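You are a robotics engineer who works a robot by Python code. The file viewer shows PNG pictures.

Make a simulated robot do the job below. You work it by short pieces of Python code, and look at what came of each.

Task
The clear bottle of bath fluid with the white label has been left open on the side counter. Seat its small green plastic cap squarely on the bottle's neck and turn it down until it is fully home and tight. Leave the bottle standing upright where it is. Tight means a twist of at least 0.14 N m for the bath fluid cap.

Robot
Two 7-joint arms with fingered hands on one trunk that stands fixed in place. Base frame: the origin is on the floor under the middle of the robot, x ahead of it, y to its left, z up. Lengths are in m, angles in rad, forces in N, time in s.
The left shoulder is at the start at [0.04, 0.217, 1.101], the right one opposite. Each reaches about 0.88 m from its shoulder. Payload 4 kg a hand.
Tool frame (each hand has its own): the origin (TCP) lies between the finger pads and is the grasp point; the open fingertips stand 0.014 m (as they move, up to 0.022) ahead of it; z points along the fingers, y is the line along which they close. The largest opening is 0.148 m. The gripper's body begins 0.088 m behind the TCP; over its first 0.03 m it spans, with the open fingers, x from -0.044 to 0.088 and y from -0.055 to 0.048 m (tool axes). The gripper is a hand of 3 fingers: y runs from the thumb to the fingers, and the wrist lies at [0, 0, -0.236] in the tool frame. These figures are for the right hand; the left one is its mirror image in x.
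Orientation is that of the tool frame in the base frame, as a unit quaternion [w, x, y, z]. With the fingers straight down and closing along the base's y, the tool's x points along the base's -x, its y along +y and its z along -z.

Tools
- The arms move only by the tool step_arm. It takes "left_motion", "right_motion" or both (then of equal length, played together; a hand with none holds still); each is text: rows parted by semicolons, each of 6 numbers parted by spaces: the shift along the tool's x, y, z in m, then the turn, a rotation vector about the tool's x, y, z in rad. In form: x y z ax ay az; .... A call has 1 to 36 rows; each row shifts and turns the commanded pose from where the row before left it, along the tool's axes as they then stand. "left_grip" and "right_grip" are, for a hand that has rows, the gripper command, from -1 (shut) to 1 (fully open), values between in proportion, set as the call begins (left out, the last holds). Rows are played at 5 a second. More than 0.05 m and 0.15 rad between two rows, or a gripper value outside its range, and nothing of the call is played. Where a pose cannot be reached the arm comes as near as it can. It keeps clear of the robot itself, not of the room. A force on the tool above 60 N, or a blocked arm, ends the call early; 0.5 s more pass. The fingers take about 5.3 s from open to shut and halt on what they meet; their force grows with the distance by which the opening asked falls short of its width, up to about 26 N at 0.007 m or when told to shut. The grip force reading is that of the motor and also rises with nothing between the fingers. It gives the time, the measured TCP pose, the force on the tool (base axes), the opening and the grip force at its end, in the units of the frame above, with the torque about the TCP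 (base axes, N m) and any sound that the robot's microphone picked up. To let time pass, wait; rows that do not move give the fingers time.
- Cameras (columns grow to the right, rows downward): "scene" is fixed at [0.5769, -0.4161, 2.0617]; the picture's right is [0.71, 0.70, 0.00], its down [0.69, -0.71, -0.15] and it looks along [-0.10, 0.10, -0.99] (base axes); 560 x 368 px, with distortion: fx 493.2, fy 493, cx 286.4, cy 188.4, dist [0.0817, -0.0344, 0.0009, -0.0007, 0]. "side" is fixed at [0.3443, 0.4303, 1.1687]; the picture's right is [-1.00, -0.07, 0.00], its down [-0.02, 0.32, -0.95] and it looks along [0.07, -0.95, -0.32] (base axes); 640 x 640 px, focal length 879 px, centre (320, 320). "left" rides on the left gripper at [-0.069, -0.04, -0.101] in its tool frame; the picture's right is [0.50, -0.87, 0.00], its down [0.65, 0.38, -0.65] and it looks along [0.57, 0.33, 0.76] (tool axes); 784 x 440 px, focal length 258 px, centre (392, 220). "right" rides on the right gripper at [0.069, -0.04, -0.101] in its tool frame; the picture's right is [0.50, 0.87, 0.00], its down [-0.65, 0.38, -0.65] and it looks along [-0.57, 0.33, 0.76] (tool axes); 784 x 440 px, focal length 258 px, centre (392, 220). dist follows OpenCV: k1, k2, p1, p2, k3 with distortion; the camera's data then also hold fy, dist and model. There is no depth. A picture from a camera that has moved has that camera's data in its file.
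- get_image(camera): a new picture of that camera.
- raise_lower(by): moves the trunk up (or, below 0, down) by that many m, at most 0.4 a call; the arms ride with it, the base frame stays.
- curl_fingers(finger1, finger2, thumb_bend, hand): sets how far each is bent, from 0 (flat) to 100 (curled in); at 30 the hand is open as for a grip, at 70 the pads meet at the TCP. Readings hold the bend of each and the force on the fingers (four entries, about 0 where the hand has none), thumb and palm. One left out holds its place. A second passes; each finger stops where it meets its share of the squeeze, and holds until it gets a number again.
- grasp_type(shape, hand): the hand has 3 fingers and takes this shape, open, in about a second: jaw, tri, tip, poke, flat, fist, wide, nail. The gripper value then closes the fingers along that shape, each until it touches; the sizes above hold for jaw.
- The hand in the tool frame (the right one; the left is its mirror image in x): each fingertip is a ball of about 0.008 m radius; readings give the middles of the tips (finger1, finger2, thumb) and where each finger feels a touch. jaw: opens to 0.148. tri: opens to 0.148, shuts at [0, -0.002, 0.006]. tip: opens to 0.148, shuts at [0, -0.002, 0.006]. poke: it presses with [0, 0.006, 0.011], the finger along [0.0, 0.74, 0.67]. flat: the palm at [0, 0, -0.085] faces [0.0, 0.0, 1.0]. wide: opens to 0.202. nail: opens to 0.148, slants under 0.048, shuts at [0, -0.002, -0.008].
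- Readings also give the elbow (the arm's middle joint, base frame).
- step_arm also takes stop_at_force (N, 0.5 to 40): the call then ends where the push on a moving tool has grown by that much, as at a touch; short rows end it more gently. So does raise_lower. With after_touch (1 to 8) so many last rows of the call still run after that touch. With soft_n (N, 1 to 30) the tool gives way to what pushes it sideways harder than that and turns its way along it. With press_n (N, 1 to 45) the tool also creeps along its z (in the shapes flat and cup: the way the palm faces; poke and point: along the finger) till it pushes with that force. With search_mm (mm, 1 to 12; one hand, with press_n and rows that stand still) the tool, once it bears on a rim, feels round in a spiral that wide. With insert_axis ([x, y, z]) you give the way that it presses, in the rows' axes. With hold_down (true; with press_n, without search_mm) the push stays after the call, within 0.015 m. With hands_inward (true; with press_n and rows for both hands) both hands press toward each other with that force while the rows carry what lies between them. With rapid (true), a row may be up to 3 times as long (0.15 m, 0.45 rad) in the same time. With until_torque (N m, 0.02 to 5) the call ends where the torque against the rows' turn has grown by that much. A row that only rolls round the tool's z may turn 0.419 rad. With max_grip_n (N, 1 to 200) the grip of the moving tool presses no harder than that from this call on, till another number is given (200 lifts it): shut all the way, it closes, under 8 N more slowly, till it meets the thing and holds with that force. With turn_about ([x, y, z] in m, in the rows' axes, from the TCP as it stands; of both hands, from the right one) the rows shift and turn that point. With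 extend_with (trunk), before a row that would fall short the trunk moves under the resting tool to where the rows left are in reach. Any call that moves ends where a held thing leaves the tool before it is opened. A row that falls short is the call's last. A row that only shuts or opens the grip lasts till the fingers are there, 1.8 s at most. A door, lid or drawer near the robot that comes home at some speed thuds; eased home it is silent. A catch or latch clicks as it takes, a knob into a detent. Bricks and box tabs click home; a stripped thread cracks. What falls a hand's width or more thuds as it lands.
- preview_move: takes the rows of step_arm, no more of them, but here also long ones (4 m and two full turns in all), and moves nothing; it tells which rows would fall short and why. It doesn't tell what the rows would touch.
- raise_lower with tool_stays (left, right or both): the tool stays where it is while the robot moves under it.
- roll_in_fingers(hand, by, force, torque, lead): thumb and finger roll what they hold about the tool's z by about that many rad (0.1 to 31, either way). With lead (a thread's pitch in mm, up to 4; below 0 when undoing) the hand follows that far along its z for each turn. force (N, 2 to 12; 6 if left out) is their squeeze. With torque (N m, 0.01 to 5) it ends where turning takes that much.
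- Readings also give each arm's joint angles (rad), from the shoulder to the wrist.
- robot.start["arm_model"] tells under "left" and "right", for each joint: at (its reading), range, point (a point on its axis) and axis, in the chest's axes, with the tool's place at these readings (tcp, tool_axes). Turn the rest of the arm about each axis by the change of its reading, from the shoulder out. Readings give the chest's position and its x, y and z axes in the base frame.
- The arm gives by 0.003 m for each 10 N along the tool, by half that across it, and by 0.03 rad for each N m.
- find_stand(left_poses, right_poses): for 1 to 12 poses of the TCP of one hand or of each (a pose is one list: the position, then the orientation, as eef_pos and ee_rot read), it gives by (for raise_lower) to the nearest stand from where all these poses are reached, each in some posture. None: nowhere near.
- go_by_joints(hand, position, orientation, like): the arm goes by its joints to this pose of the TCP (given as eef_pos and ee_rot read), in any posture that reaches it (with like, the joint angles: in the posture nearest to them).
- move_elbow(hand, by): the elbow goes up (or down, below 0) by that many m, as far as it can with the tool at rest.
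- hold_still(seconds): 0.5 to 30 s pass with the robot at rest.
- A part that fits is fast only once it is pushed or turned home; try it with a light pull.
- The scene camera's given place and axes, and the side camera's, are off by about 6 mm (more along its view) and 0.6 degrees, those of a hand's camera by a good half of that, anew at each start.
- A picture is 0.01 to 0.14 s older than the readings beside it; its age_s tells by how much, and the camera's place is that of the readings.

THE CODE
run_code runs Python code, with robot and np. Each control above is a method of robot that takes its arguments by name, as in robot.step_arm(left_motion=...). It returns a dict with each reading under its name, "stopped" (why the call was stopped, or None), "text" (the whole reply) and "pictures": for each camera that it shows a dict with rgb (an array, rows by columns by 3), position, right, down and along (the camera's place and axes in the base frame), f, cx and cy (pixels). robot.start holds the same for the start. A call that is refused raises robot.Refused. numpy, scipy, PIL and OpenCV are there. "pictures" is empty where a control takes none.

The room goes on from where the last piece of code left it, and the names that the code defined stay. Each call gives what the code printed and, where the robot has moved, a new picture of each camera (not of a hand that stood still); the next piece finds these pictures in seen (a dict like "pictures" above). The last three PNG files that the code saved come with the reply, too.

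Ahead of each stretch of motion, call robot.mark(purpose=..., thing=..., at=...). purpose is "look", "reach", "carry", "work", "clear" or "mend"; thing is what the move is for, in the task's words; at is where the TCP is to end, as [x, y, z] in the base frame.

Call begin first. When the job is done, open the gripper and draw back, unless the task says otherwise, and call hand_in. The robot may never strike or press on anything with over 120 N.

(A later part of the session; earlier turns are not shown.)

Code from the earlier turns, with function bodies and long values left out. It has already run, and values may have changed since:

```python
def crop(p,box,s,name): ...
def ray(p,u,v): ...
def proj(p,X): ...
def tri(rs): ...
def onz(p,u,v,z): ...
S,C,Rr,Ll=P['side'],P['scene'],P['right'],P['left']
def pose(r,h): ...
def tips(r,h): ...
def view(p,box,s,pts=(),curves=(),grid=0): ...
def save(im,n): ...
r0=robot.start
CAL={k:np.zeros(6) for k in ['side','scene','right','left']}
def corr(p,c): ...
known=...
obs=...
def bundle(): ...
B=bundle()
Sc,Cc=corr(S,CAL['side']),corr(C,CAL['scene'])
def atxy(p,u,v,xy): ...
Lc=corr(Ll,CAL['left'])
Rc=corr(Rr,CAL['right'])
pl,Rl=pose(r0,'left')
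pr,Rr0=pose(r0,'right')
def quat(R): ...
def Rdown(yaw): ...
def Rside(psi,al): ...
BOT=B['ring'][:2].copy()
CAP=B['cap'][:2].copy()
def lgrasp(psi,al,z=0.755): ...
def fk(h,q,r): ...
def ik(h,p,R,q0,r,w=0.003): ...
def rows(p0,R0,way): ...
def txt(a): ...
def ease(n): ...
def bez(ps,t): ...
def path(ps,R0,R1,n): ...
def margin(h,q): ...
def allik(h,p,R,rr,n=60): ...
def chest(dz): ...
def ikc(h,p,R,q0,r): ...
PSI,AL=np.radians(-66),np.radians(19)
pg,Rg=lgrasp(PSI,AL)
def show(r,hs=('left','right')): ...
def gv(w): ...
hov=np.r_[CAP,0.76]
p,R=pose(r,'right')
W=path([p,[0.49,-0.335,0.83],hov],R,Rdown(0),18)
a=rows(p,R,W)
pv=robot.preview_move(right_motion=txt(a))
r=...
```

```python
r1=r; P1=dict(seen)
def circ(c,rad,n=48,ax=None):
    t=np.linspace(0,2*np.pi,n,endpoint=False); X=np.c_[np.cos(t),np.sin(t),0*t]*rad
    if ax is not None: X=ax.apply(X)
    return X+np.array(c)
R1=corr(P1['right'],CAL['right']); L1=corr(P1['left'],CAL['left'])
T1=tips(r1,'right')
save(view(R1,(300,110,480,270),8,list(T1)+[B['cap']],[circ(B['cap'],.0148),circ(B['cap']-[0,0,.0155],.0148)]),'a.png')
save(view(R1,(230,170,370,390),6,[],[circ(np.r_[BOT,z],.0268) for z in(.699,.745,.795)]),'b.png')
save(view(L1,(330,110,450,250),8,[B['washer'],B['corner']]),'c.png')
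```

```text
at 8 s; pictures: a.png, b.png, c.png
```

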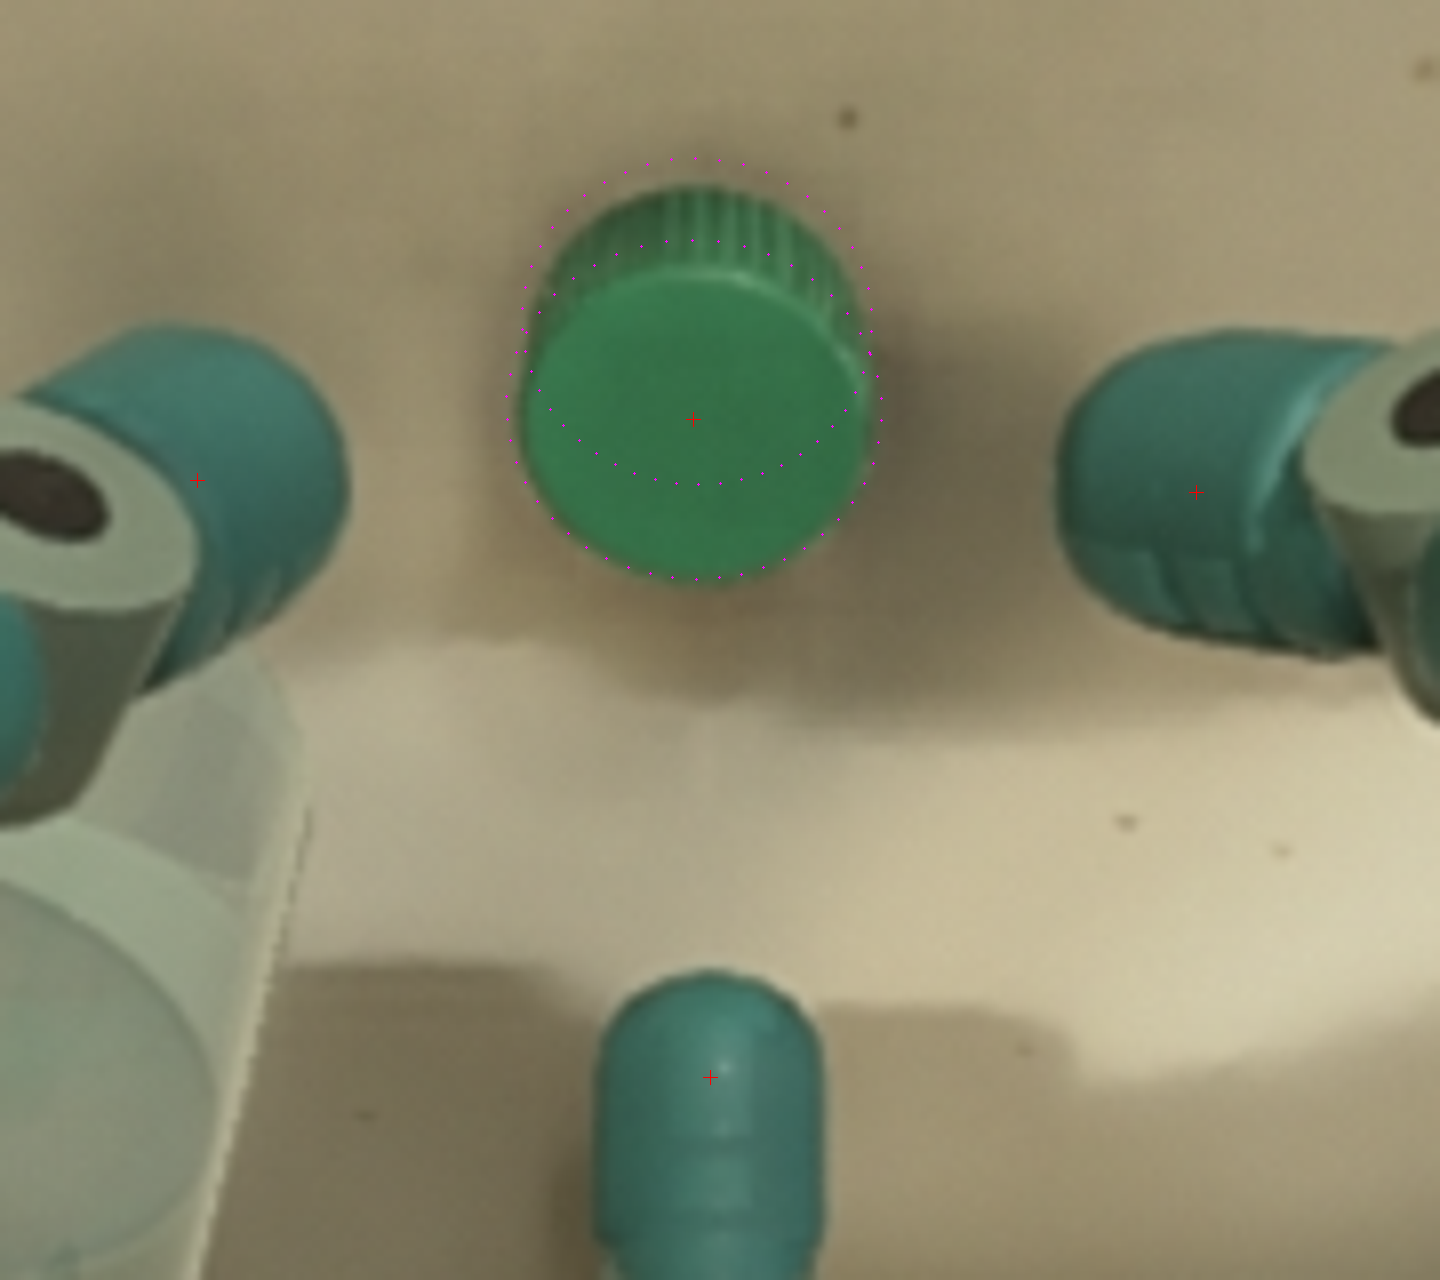

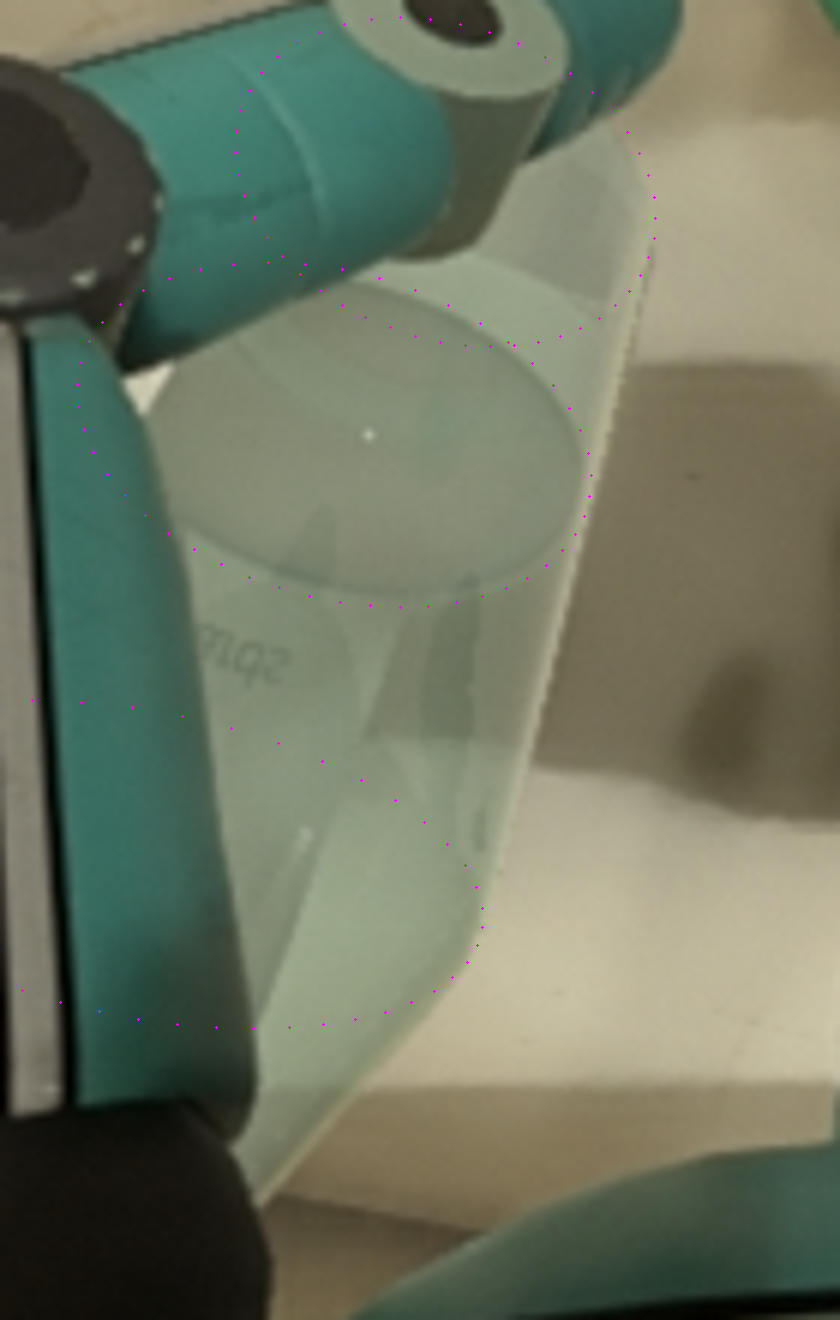

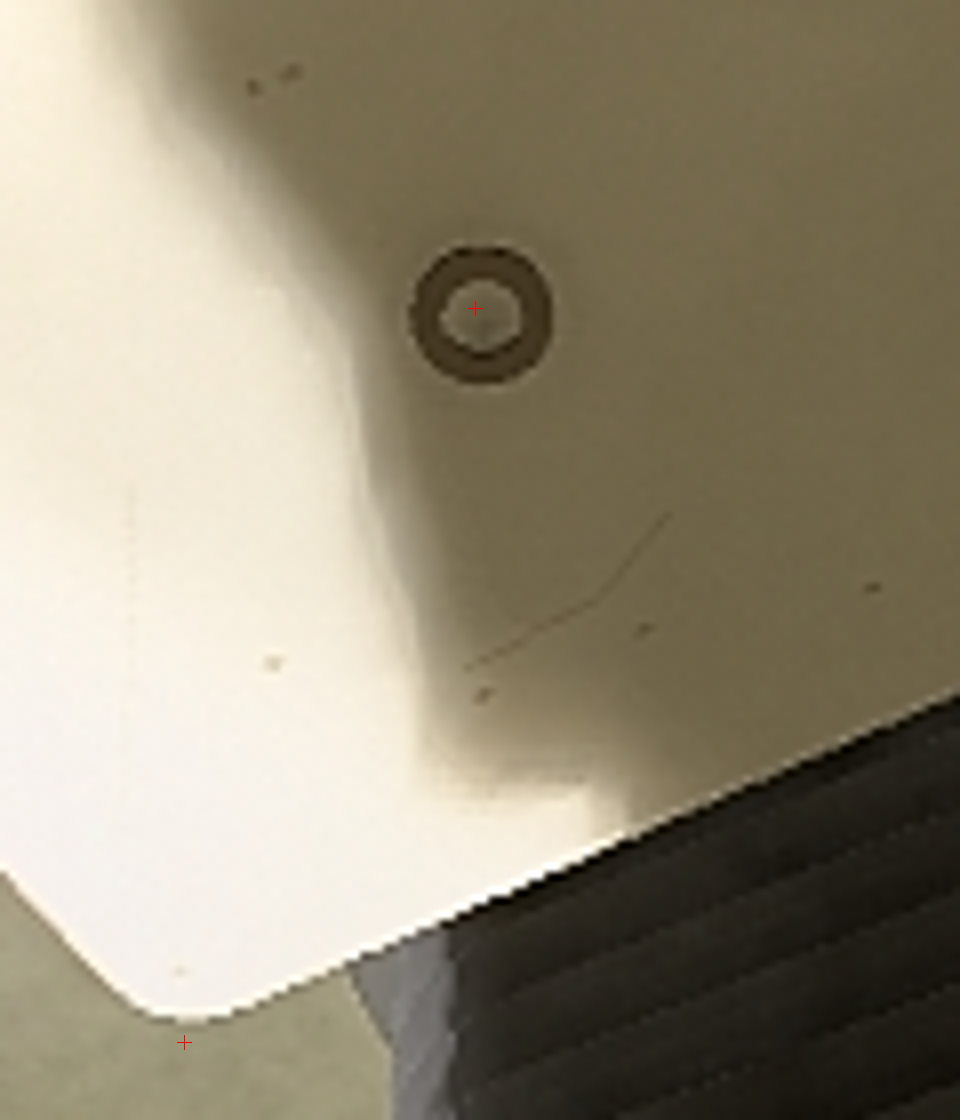

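```python
obs['cap'].append(('right',P1['right'],(300+695/8,110+434/8),.8))
obs['washer'].append(('left',P1['left'],(330+482/8,110+316/8),.8))
g=P1['right']['rgb'][262:282,612:642].astype(float).mean(2); m=g<g.min()+0.45*(np.median(g)-g.min()); yy,xx=np.nonzero(m); print(xx.mean()+612.5,yy.mean()+262.5)
obs['washer'].append(('right',P1['right'],(xx.mean()+612.5,yy.mean()+262.5),.8))
known+=[('right',P1['right'],T1[1],(300+710/8,110+1083/8),1),('right',P1['right'],T1[0],(300+1206/8,110+482/8),1.5),('right',P1['right'],T1[2],(300+198/8,110+478/8),1.5)]
B=bundle()
R1=corr(P1['right'],CAL['right']);Sc=corr(S,CAL['side'])
cv=[circ(B['cap'],.0143),circ(B['cap']-[0,0,.0155],.0143)]
bv=[circ(np.r_[B['ring'][:2],z],rad) for z,rad in[(.699,.0268),(.795,.0268),(B['ring'][2],.0145),(.847,.0113)]]
save(view(R1,(350,120,430,200),10,[],cv),'a.png');save(view(Sc,(100,350,260,550),7,[],cv+bv),'b.png')
```

```text
626.1179775280899 271.73595505617976
side [ 0.0007 -0.0008 -0.0054  0.0048 -0.0008 -0.0014]
scene [-0.0032 -0.0006 -0.006   0.0032 -0.0105 -0.0042]
right [ 0.0012  0.0001 -0.0004 -0.0025  0.0067 -0.0013]
left [-0.0002 -0.0006  0.0005  0.0032  0.0013  0.0016]
cap [ 0.5103 -0.3296  0.7147] [0.0007 0.0006 0.0013]
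ring [ 0.5803 -0.3644  0.8301] [0.0011 0.0014 0.0013]
washer [ 0.5015 -0.0543  0.6984] [0.0008 0.0011 0.0015]
corner [0.4249 0.0402 0.6976] [0.0044 0.0054 0.0141]
res [ 0.   0.2  0.2 -0.  -0.5 -0.7  0.8  0.2 -0.   0.3 -0.6 -0.4  0.3  0.5
  0.4 -0.3  0.  -0.4 -0.8  0.8  0.1 -0.1 -0.8  0.2  0.4 -0.1 -0.5  0.9
  0.8  0.8 -0.   0.3  0.1 -0.8 -0.9  1.   0.1  0.3 -0.2  0.   0.1  0.
  0.   0.6  0.  -0.4 -0.1  0.  -0.1 -0.1  0.4 -0.1 -0.4 -0.3 -0.6 -1.1
  1.3 -0.1  0.2 -0.1  0.2 -0.2]
at 8 s; pictures: a.png, b.png
```

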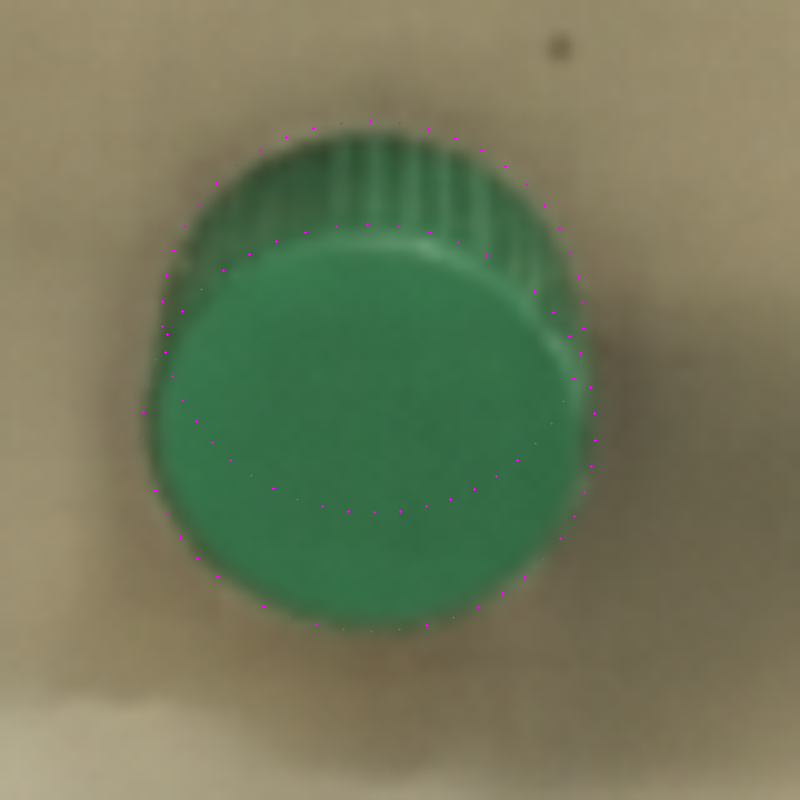

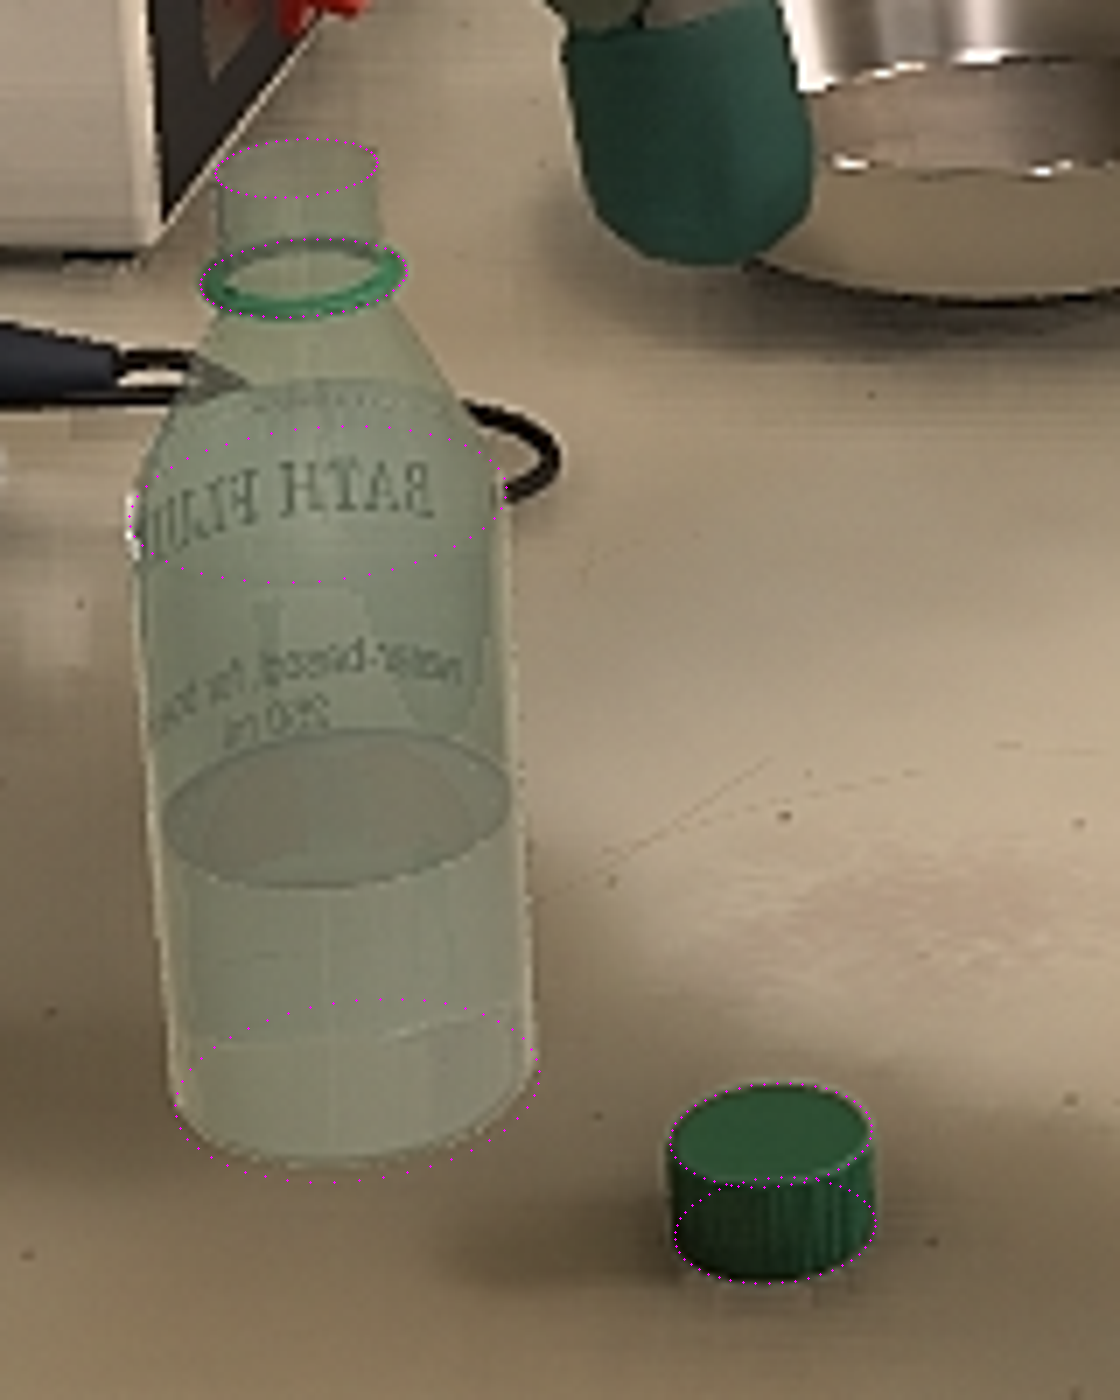

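```python
CAP=B['cap'][:2].copy(); BOT=B['ring'][:2].copy()
tg=np.r_[CAP+[0.0003,0.0002],0.7138]
robot.mark(purpose='reach',thing='green cap',at=list(map(float,tg)))
p,R=pose(r,'right')
W=path([p,tg+[0,0,.02],tg],R,Rdown(0),7); a=rows(p,R,W)
pv=robot.preview_move(right_motion=txt(a)); print(pv['text'])
r=robot.step_arm(right_motion=txt(a),stop_at_force=4); show(r,['right'])
r2=r; p,R=pose(r,'right')
if r['stopped'] is None and np.linalg.norm(p-tg)<0.002:
    r=robot.step_arm(right_motion='0 0 0 0 0 0',right_grip=-1); show(r,['right'])
```

```text
every row is in reach
right fingertips at the last pose, as now bent (base frame): [[0.482, -0.313, 0.71], [0.54, -0.313, 0.709], [0.511, -0.364, 0.709]]
stopped: None t 10.3
  time_s: 10.3
  right_eef_pos: [0.5105, -0.3294, 0.7155]
  right_ee_rot: [0.001, -0.001, 1.0, -0.001]
  right_force: [0.1, -0.4, 1.1]
  right_ft_torque: [0.01, -0.01, 0.01]
  right_opening: 0.0518
  right_grasp_force: 0.1
  right_shape: jaw
  right_bend: [56.0, 56.0, 56.0]
  right_finger forces: [0.0, 1.1, 0.0, 0.0, 0.0, 0.0]
  right_fingertips: [[0.0292, 0.0165, 0.0047], [-0.0286, 0.0167, 0.0055], [0.0, -0.0343, 0.0059]]
  right_touch: [-, [-0.028, 0.0192, 0.0152], -]
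  right_joint angles: [1.318, -0.387, 1.066, 1.674, 0.705, 2.621, -0.689]
  right_elbow: [0.38, -0.1041, 0.8477]
  right joints allow a turn about the tool's z of: [3.84, -2.443]
  trunk travel left (down, up): [-0.091, 0.415]
  chest position: [0.0043, -0.0007, 0.9198]
  chest axes: [[1.0, 0.0, -0.005], [0.0, 1.0, 0.0006], [0.005, -0.0006, 1.0]]
stopped: None t 12.3
  time_s: 12.3
  right_eef_pos: [0.5117, -0.3302, 0.7143]
  right_ee_rot: [0.0, -0.001, 1.0, -0.001]
  right_force: [-0.2, 0.1, 0.2]
  right_mean force: [0.0, -0.05, 1.01]
  right_ft_torque: [0.0, -0.03, -0.01]
  right_opening: 0.0248
  right_grasp_force: 26.3
  right_shape: jaw
  right_bend: [63.0, 65.0, 65.0]
  right_finger forces: [23.5, 22.5, 0.0, 0.0, 22.2, 0.0]
  right_fingertips: [[0.0183, 0.0109, 0.0049], [-0.0168, 0.0094, 0.0039], [0.0001, -0.0151, 0.0037]]
  right_touch: [[0.0141, 0.0088, 0.0048], [-0.0134, 0.0071, 0.0043], [0.0008, -0.0102, 0.004]]
  right_joint angles: [1.316, -0.387, 1.066, 1.672, 0.705, 2.621, -0.688]
  right_elbow: [0.3816, -0.1032, 0.8469]
  right joints allow a turn about the tool's z of: [3.84, -2.443]
  trunk travel left (down, up): [-0.091, 0.415]
  chest position: [0.0044, -0.0008, 0.9198]
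  chest axes: [[1.0, 0.0, -0.0051], [0.0, 1.0, 0.0006], [0.0051, -0.0006, 1.0]]
at 12 s; pictures: scene, right, side
```

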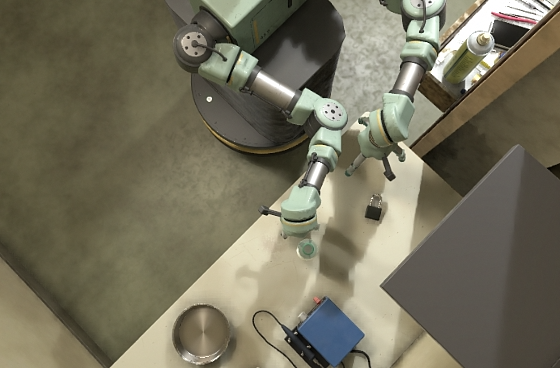

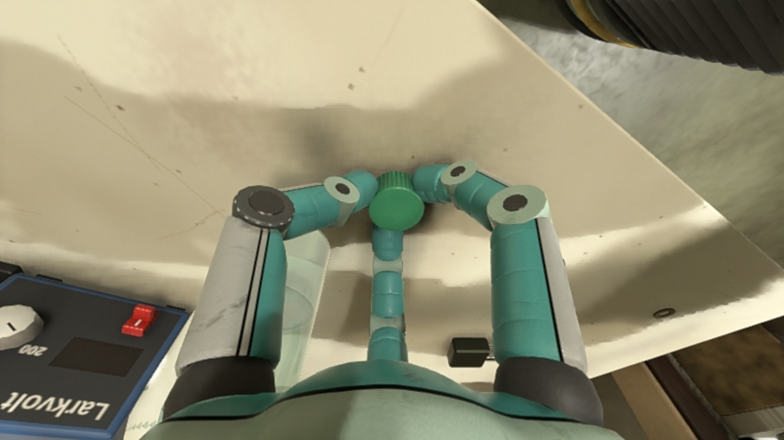

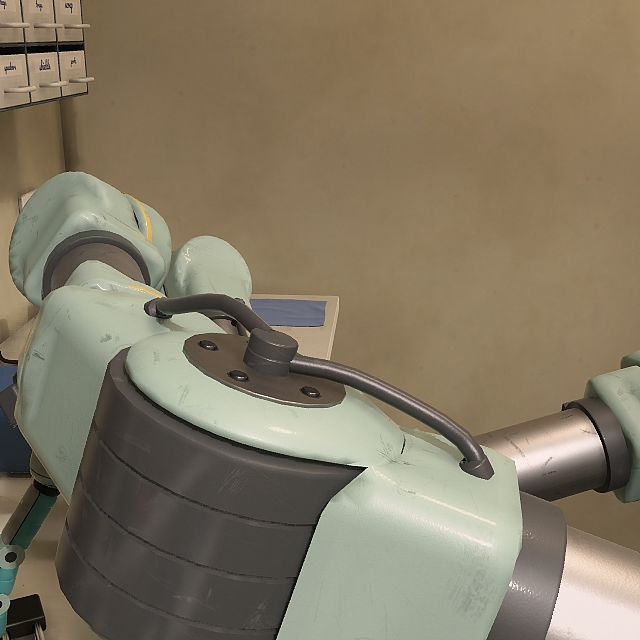

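```python
r3=r;P3=dict(seen)
def circ3(t):
    t=np.array(t,float); A=np.c_[2*t[:,:2],np.ones(3)]; s=np.linalg.solve(A,(t[:,:2]**2).sum(1)); return s[:2],np.sqrt(s[2]+s[:2]@s[:2]),t[:,2].mean()
print(r['right_touch'],circ3(r['right_touch']))
R3=corr(P3['right'],CAL['right']); p,R=pose(r,'right'); cc=circ3(r['right_touch'])[0]
cv=[circ(p+R.apply(np.r_[cc,z]),.0143,ax=R) for z in(-.0012,.014)]
save(view(R3,(350,155,440,245),12,[p+R.apply(t) for t in r['right_touch']],cv),'a.png')
```

```text
[[0.0141, 0.0088, 0.0048], [-0.0134, 0.0071, 0.0043], [0.0008, -0.0102, 0.004]] (array([0.0006, 0.0041]), np.float64(0.014305128031089975), np.float64(0.004366666666666667))
at 12 s; pictures: a.png
```

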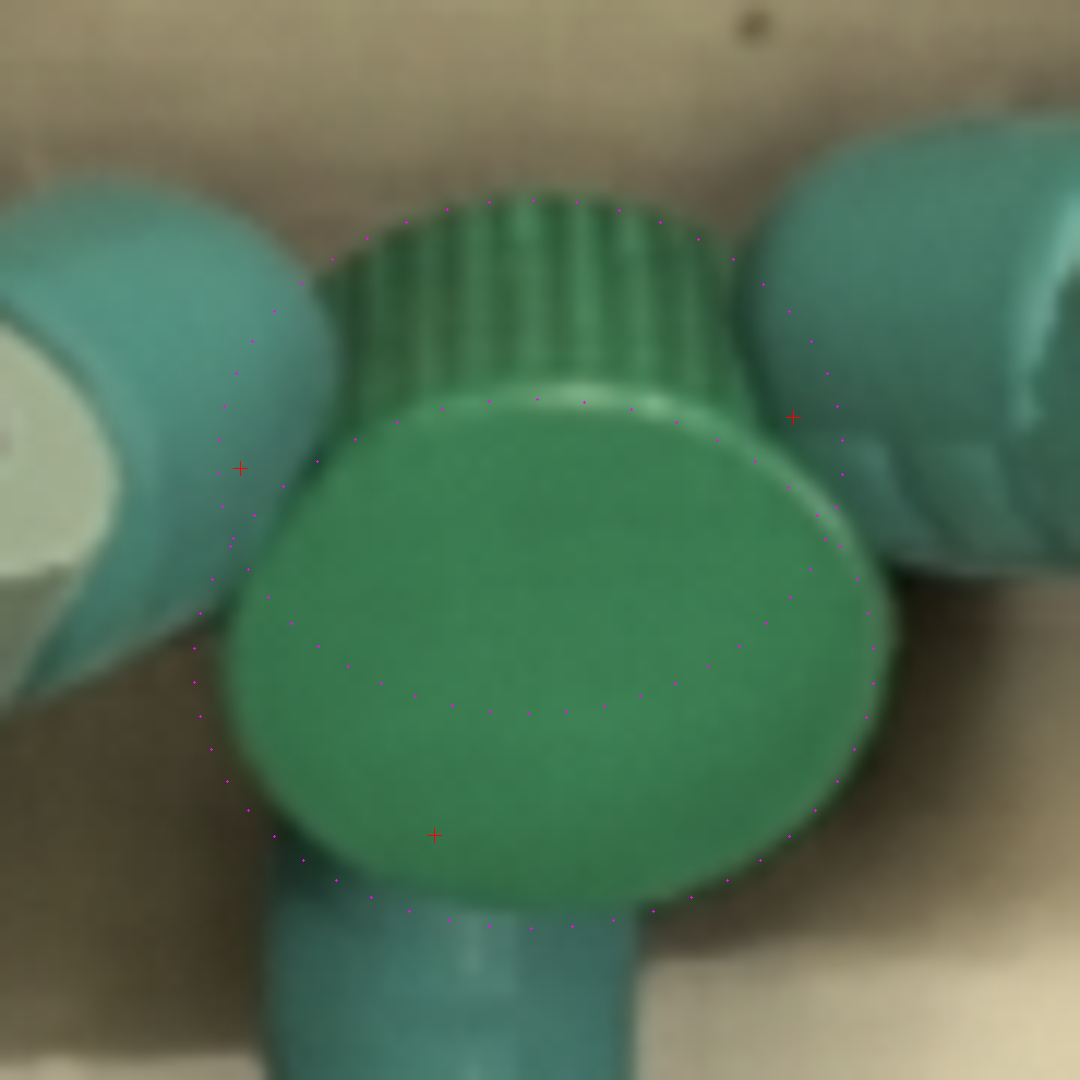

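```python
OFF=np.array([0.001,0.0045,0.0]); YAW=2.15
p,R=pose(r,'right')
tg=np.r_[BOT,0.879]-Rdown(YAW).apply(OFF)
ctrl=[p,p+[-.004,.002,.15],np.r_[p[:2]+[-.004,.002],.905],np.r_[p[:2]*.5+tg[:2]*.5,.895],tg]
ts=np.linspace(0,1,600); X=np.array([bez(ctrl,t) for t in ts])
i0=np.argmax(X[:,2]>0.84); w=np.clip((ts-ts[i0])/(1-ts[i0]),0,1); yw=YAW*w*w*(3-2*w)
cost=np.r_[0,np.cumsum(np.hypot(np.linalg.norm(np.diff(X,axis=0),axis=1)/0.028,np.diff(yw)/0.135))]
v=np.r_[.3,.6,np.ones(int(np.ceil(cost[-1]-1.9))),.7,.3]; s=np.cumsum(v)/v.sum()*cost[-1]
W=[(bez(ctrl,np.interp(k,cost,ts)),Rdown(np.interp(k,cost,yw))) for k in s]
a=rows(p,R,W); print(len(a),np.linalg.norm(a[:,:3],axis=1).max(),np.linalg.norm(a[:,3:],axis=1).max())
for (x,_),k in zip(W,s): print(np.round(np.linalg.norm(x[:2]-BOT),3),round(x[2],3),round(np.interp(k,cost,yw),2),end=' | ')
pv=robot.preview_move(right_motion=txt(a)); print(pv['text'])
ok=all(x[2]>0.874 or np.linalg.norm(x[:2]-BOT)>0.062 for x,_ in W)
if 'every row' in pv['text'] and ok:
    robot.mark(purpose='carry',thing='green cap',at=list(map(float,tg)))
    r=robot.step_arm(right_motion=txt(a)); show(r,['right'])
```

```text
24 0.027255383893469928 0.13034234356529112
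0.077 0.722 0.0 | 0.077 0.739 0.0 | 0.078 0.766 0.0 | 0.078 0.793 0.0 | 0.078 0.821 0.0 | 0.075 0.847 0.01 | 0.072 0.863 0.11 | 0.069 0.871 0.24 | 0.066 0.876 0.37 | 0.064 0.88 0.5 | 0.061 0.883 0.63 | 0.058 0.886 0.76 | 0.055 0.887 0.89 | 0.051 0.889 1.02 | 0.048 0.889 1.15 | 0.044 0.89 1.28 | 0.041 0.89 1.41 | 0.036 0.89 1.54 | 0.032 0.889 1.67 | 0.027 0.888 1.8 | 0.021 0.887 1.92 | 0.014 0.884 2.05 | 0.006 0.881 2.13 | 0.005 0.879 2.15 | every row is in reach
right fingertips at the last pose, as now bent (base frame): [[0.583, -0.382, 0.874], [0.566, -0.352, 0.875], [0.595, -0.353, 0.875]]
stopped: None t 17.6
  time_s: 17.6
  right_eef_pos: [0.5827, -0.362, 0.8783]
  right_ee_rot: [0.0, 0.879, -0.477, 0.001]
  right_force: [-0.2, -0.2, -0.5]
  right_ft_torque: [-0.02, 0.02, 0.03]
  right_opening: 0.0247
  right_grasp_force: 26.2
  right_shape: jaw
  right_bend: [63.0, 65.0, 65.0]
  right_finger forces: [25.9, 22.3, 0.1, 0.1, 21.5, 0.0]
  right_fingertips: [[0.0194, 0.0111, 0.005], [-0.0162, 0.0096, 0.004], [0.0001, -0.0151, 0.0037]]
  right_touch: [[0.0154, 0.0087, 0.0052], [-0.0122, 0.0091, 0.004], [0.0001, -0.0105, 0.0035]]
  right_joint angles: [2.018, -0.188, 1.78, 1.035, 0.429, 2.082, -2.11]
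  right_elbow: [0.3715, -0.1753, 1.0778]
  right joints allow a turn about the tool's z of: [5.585, -1.396]
  trunk travel left (down, up): [-0.091, 0.415]
  chest position: [0.0054, -0.0009, 0.9196]
  chest axes: [[1.0, 0.0, -0.0053], [0.0, 1.0, 0.001], [0.0053, -0.001, 1.0]]
at 18 s; pictures: scene, right, side
```

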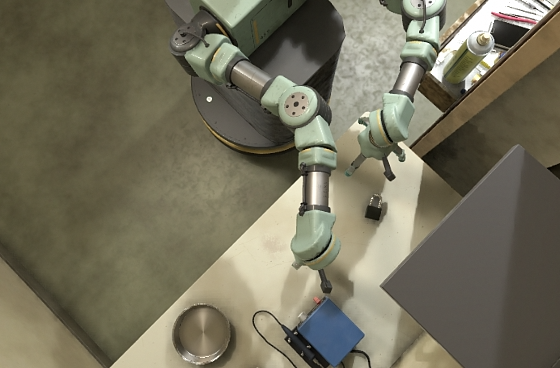

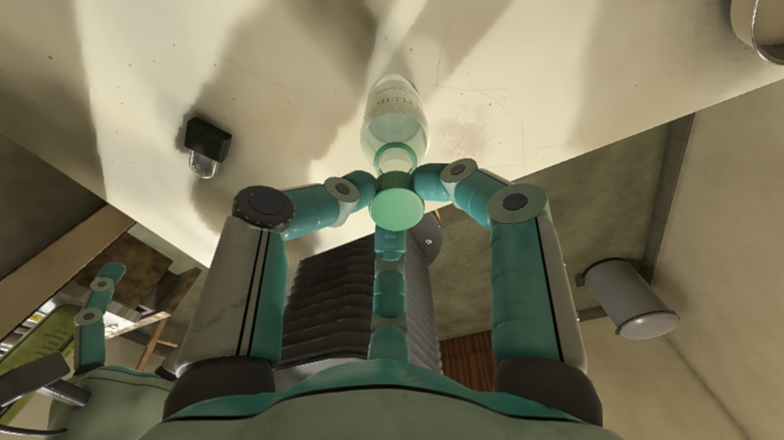

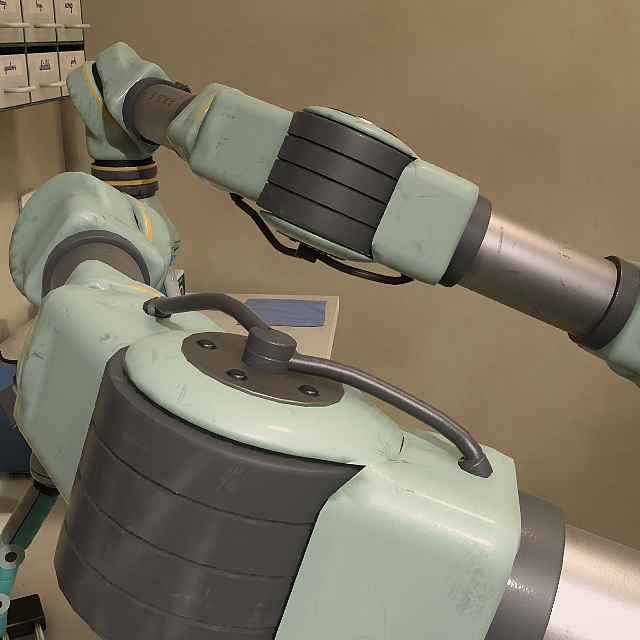

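```python
r4=r;P4=dict(seen)
def joint(pc,rr,u,v,hw):
    p,R=pose(rr,'right'); o,d=ray(corr(pc,CAL['right']),u,v); o=R.inv().apply(o-p); d=R.inv().apply(d)
    e=np.array([.866,.5,0]); n=np.array([.5,-.866,0]); X=o+d*(hw-o@n)/(d@n); return round(X@e,4),round(X[2],4)
print('r=.082',joint(Rr,r0,582,195,.011),joint(Rr,r0,567,130,.0095))
print('r=.034',joint(P1['right'],r1,542,197,.011),joint(P1['right'],r1,482,160,.0095))
print('r=.022',joint(P4['right'],r4,515,202,.011),joint(P4['right'],r4,459,170,.0095))
R4=corr(P4['right'],CAL['right']); p,R=pose(r,'right'); cc=circ3(r['right_touch']); print(cc)
cv=[circ(p+R.apply(np.r_[cc[0],z]),.0143,ax=R) for z in(-.0012,.014)]
bv=[circ(np.r_[BOT,z],rad) for z,rad in[(.700,.0268),(.795,.0268),(.8305,.0145),(.8475,.0113)]]
save(view(R4,(340,60,450,240),8,[],cv+bv),'a.png');save(view(R4,(350,130,440,240),12),'b.png')
```

```text
r=.082 (np.float64(0.0648), np.float64(-0.0487)) (np.float64(0.0762), np.float64(-0.0169))
r=.034 (np.float64(0.056), np.float64(-0.0439)) (np.float64(0.0474), np.float64(-0.012))
r=.022 (np.float64(0.0504), np.float64(-0.0435)) (np.float64(0.0393), np.float64(-0.0134))
(array([0.0015, 0.0041]), np.float64(0.01462676750692392), np.float64(0.004233333333333333))
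at 18 s; pictures: a.png, b.png
```

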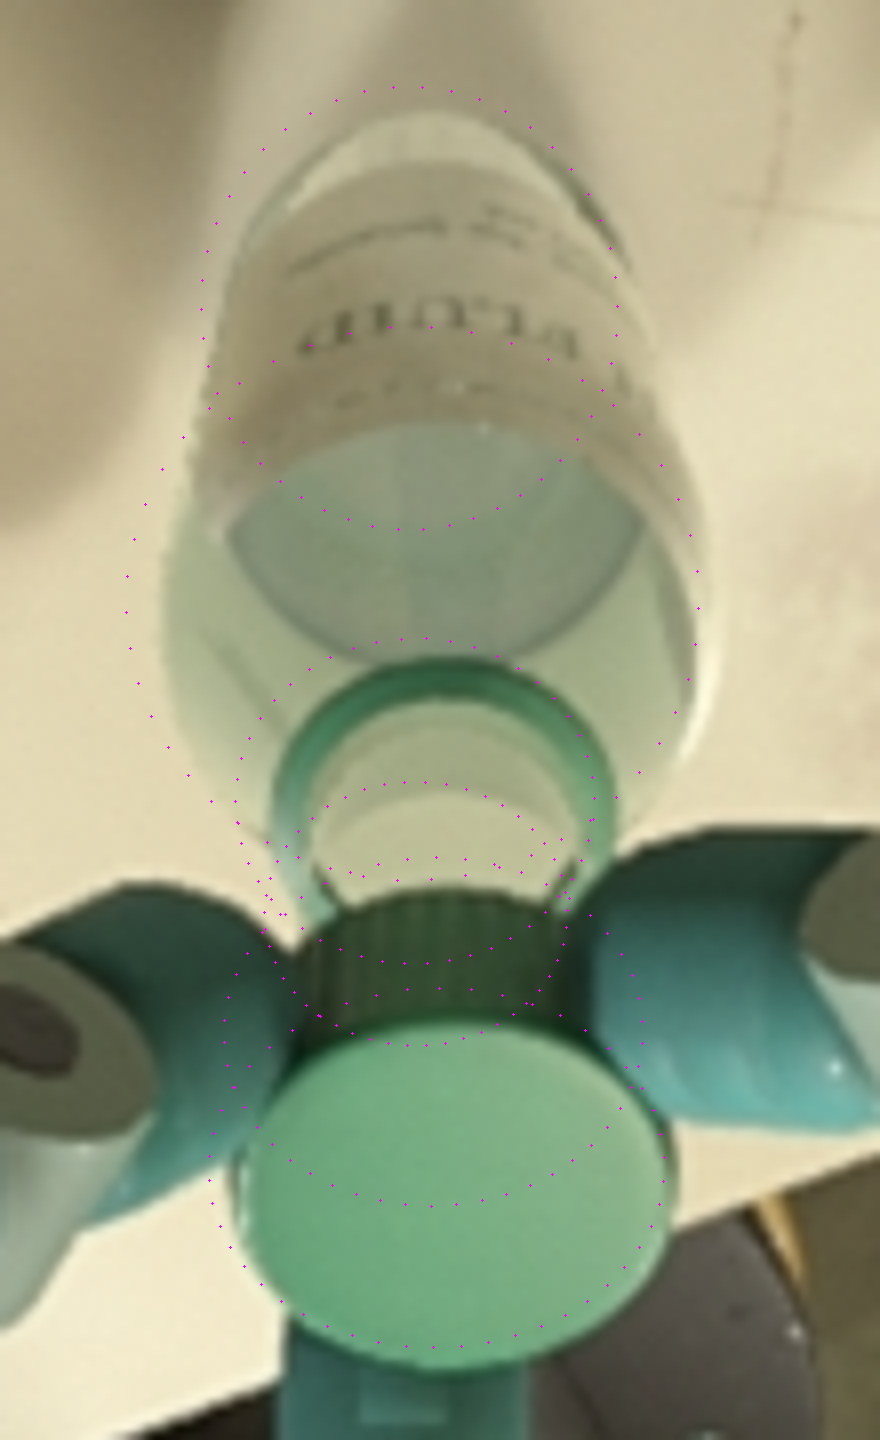

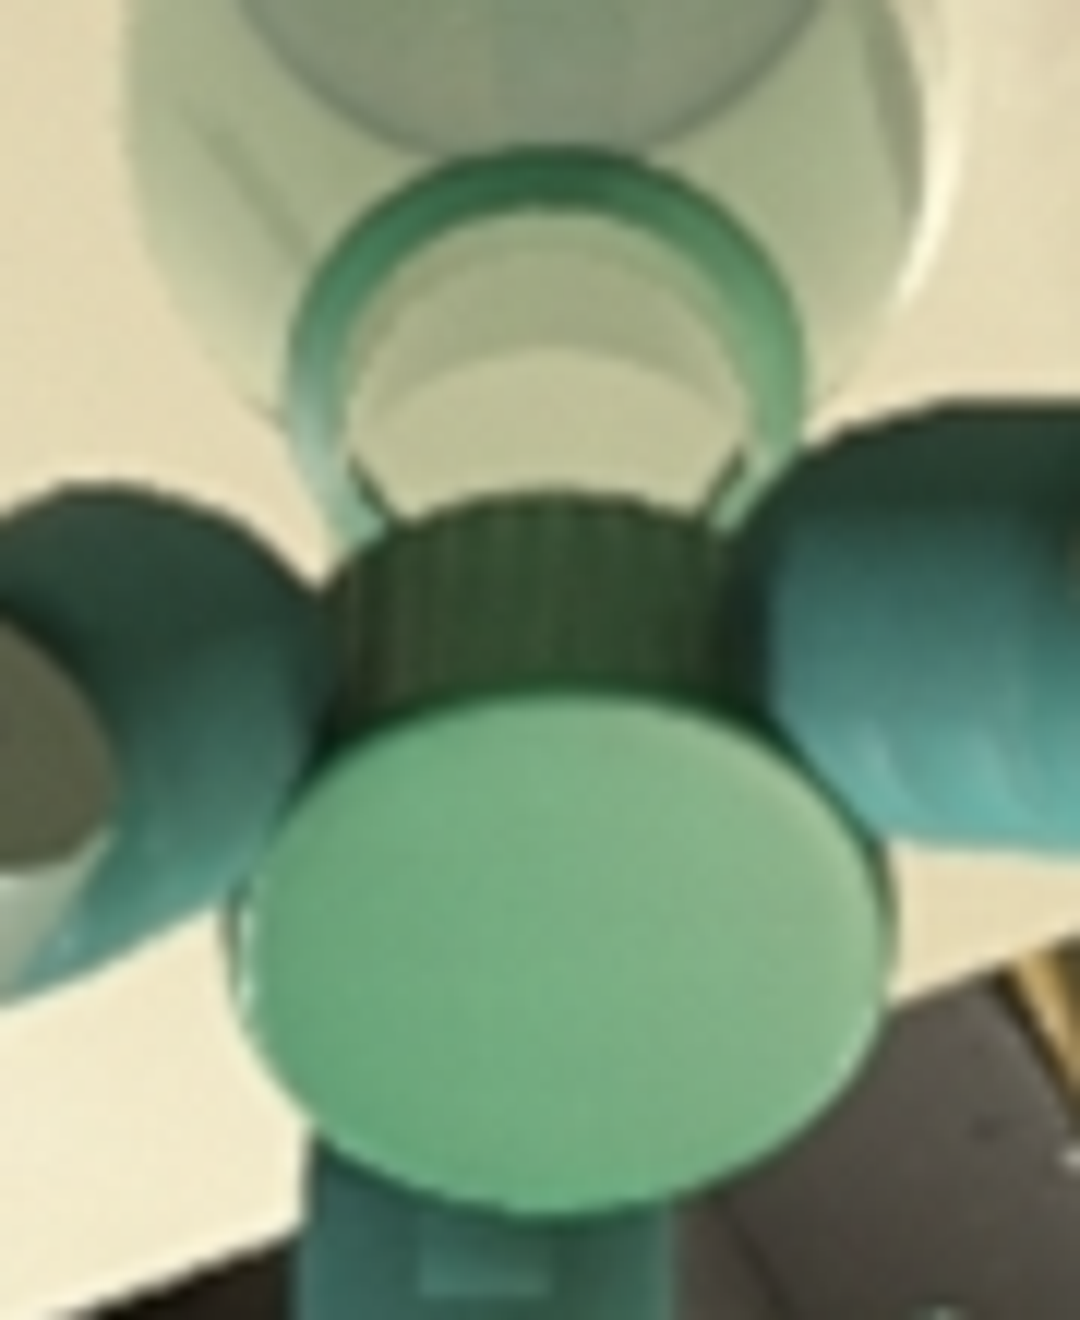

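```python
PSI,AL=np.radians(-68),np.radians(14.5)
Rg=Rside(PSI,AL)
def lg(bot): 
    x=np.r_[bot,0]-Rg.apply([0,-0.019,0.003]); x[2]=0.7665; return x
pg=lg(BOT); pre=pg-Rg.apply([0,0.003,0.05])
p,R=pose(r,'left')
W=path([p,pre-Rg.apply([0,0,.09]),pre],R,Rg,17); a=rows(p,R,W)
print(np.linalg.norm(a[:,:3],axis=1).max(),np.linalg.norm(a[:,3:],axis=1).max(),pre,pg)
q=np.array(r['left_joint angles'])
for i,(x,Q) in enumerate(W+[(pg,Rg)]):
    q,e=ikc('left',x,Q,q,r)
    if i%3==2: print(np.round(x,3),np.round(q,2),round(e,4),np.round(fk('left',q,r)[2][[3,5]],3).tolist())
pv=robot.preview_move(left_motion=txt(rows(p,R,W+[(pg,Rg)]))); print(pv['text'])
if 'every row' in pv['text']:
    robot.mark(purpose='reach',thing='bottle of bath fluid',at=list(map(float,pg)))
    r=robot.step_arm(left_motion=txt(a),left_grip=gv(0.100),max_grip_n=16); show(r)
```

```text
0.02106131736358419 0.13808054391323302 [ 0.5759 -0.3108  0.779 ] [ 0.5968 -0.3546  0.7665]
[ 0.524 -0.103  0.809] [ 1.83 -0.03 -1.56  1.26 -2.01  1.85 -0.97] 0.0 [[0.393, 0.177, 1.013], [0.495, -0.082, 1.042]]
[ 0.534 -0.159  0.804] [ 1.79 -0.03 -1.55  1.39 -2.08  1.54 -0.87] 0.0 [[0.396, 0.176, 1.0], [0.463, -0.094, 1.019]]
[ 0.547 -0.219  0.797] [ 1.69 -0.03 -1.56  1.5  -2.28  1.19 -0.8 ] 0.0 [[0.402, 0.178, 0.964], [0.446, -0.097, 0.971]]
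[ 0.561 -0.269  0.789] [ 1.61 -0.03 -1.67  1.47 -2.45  0.74 -0.7 ] 0.0001 [[0.405, 0.177, 0.933], [0.455, -0.096, 0.909]]
[ 0.572 -0.3    0.782] [ 1.36 -0.05 -1.47  1.34 -2.47  0.53 -1.08] 0.0001 [[0.397, 0.169, 0.848], [0.478, -0.098, 0.858]]
[ 0.597 -0.355  0.766] [ 1.38 -0.24 -1.58  0.95 -1.84  0.2  -1.58] 0.0002 [[0.382, 0.103, 0.853], [0.511, -0.143, 0.825]]
every row is in reach
left fingertips at the last pose, as now bent (base frame): [[0.642, -0.359, 0.836], [0.629, -0.327, 0.698], [0.522, -0.389, 0.767]]
stopped: None t 22.5
  time_s: 22.5
  left_eef_pos: [0.5747, -0.3097, 0.7804]
  left_ee_rot: [0.509, 0.441, 0.655, -0.343]
  left_force: [0.6, -0.8, -0.4]
  left_ft_torque: [0.0, -0.01, 0.02]
  left_opening: 0.0995
  left_grasp_force: 0.0
  left_shape: jaw
  left_bend: [43.0, 43.0, 44.0]
  left_finger forces: [0.1, 0.0, 0.0, 0.0, 0.1, 0.1]
  left_fingertips: [[-0.0509, 0.0291, 0.0054], [0.0499, 0.0294, 0.0063], [0.0001, -0.0579, 0.0068]]
  left_joint angles: [1.342, -0.051, -1.491, 1.311, -2.442, 0.37, -1.117]
  left_elbow: [0.3945, 0.1696, 0.8392]
  right_eef_pos: [0.5825, -0.3621, 0.8782]
  right_ee_rot: [0.001, 0.879, -0.477, 0.001]
  right_force: [-0.5, 0.3, -1.3]
  right_ft_torque: [-0.01, -0.02, 0.0]
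  right_opening: 0.0242
  right_grasp_force: 26.1
  right_shape: jaw
  right_bend: [63.0, 64.0, 65.0]
  right_finger forces: [26.0, 22.9, 0.0, 0.0, 20.8, 0.1]
  right_fingertips: [[0.0185, 0.0107, 0.0054], [-0.0166, 0.0101, 0.0043], [0.0004, -0.0148, 0.0058]]
  right_touch: [[0.0143, 0.0091, 0.0048], [-0.012, 0.0084, 0.0053], [0.0009, -0.01, 0.0053]]
  right_joint angles: [2.018, -0.19, 1.78, 1.037, 0.429, 2.082, -2.11]
  right_elbow: [0.3718, -0.1775, 1.0724]
  left joints allow a turn about the tool's z of: [2.618, -2.618]
  trunk travel left (down, up): [-0.091, 0.415]
  chest position: [0.0053, -0.001, 0.9193]
  chest axes: [[1.0, 0.0, -0.0052], [0.0, 1.0, 0.0011], [0.0052, -0.0011, 1.0]]
at 23 s; pictures: scene, left, side
```

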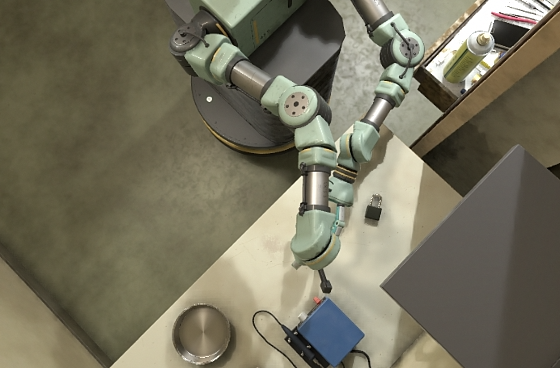

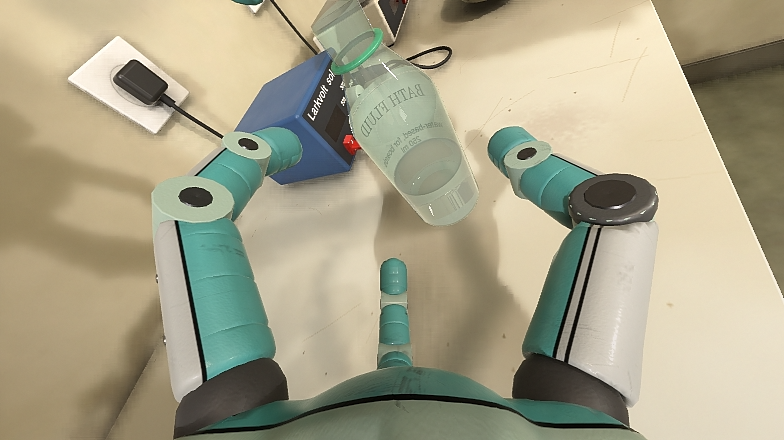

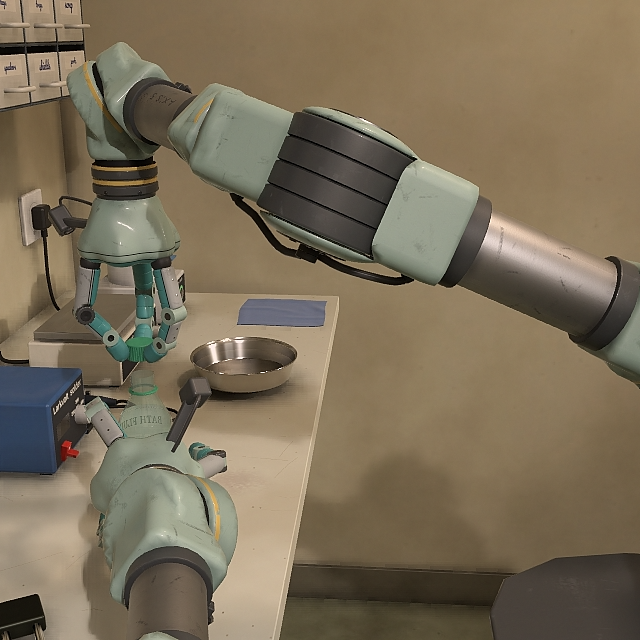

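```python
r5=r;P5=dict(seen); P5['right']=robot.get_image(camera='right')['pictures']['right']
L5=corr(P5['left'],CAL['left']);S5=corr(P5['side'],CAL['side']);R5=corr(P5['right'],CAL['right'])
p,R=pose(r,'right'); cc=circ3(r['right_touch']); print(cc)
cv=[circ(p+R.apply(np.r_[cc[0],z]),.0143,ax=R) for z in(-.0012,.014)]
save(view(L5,(290,0,540,300),4,tips(r,'left'),bv),'a.png')
save(np.hstack([view(S5,(110,320,180,410),12,[],cv+bv),view(S5,(110,320,180,410),12)]),'b.png')
save(view(R5,(350,130,440,240),12),'c.png')
```

```text
(array([0.0013, 0.004 ]), np.float64(0.013991250658186741), np.float64(0.0051333333333333335))
at 23 s; pictures: a.png, b.png, c.png
```

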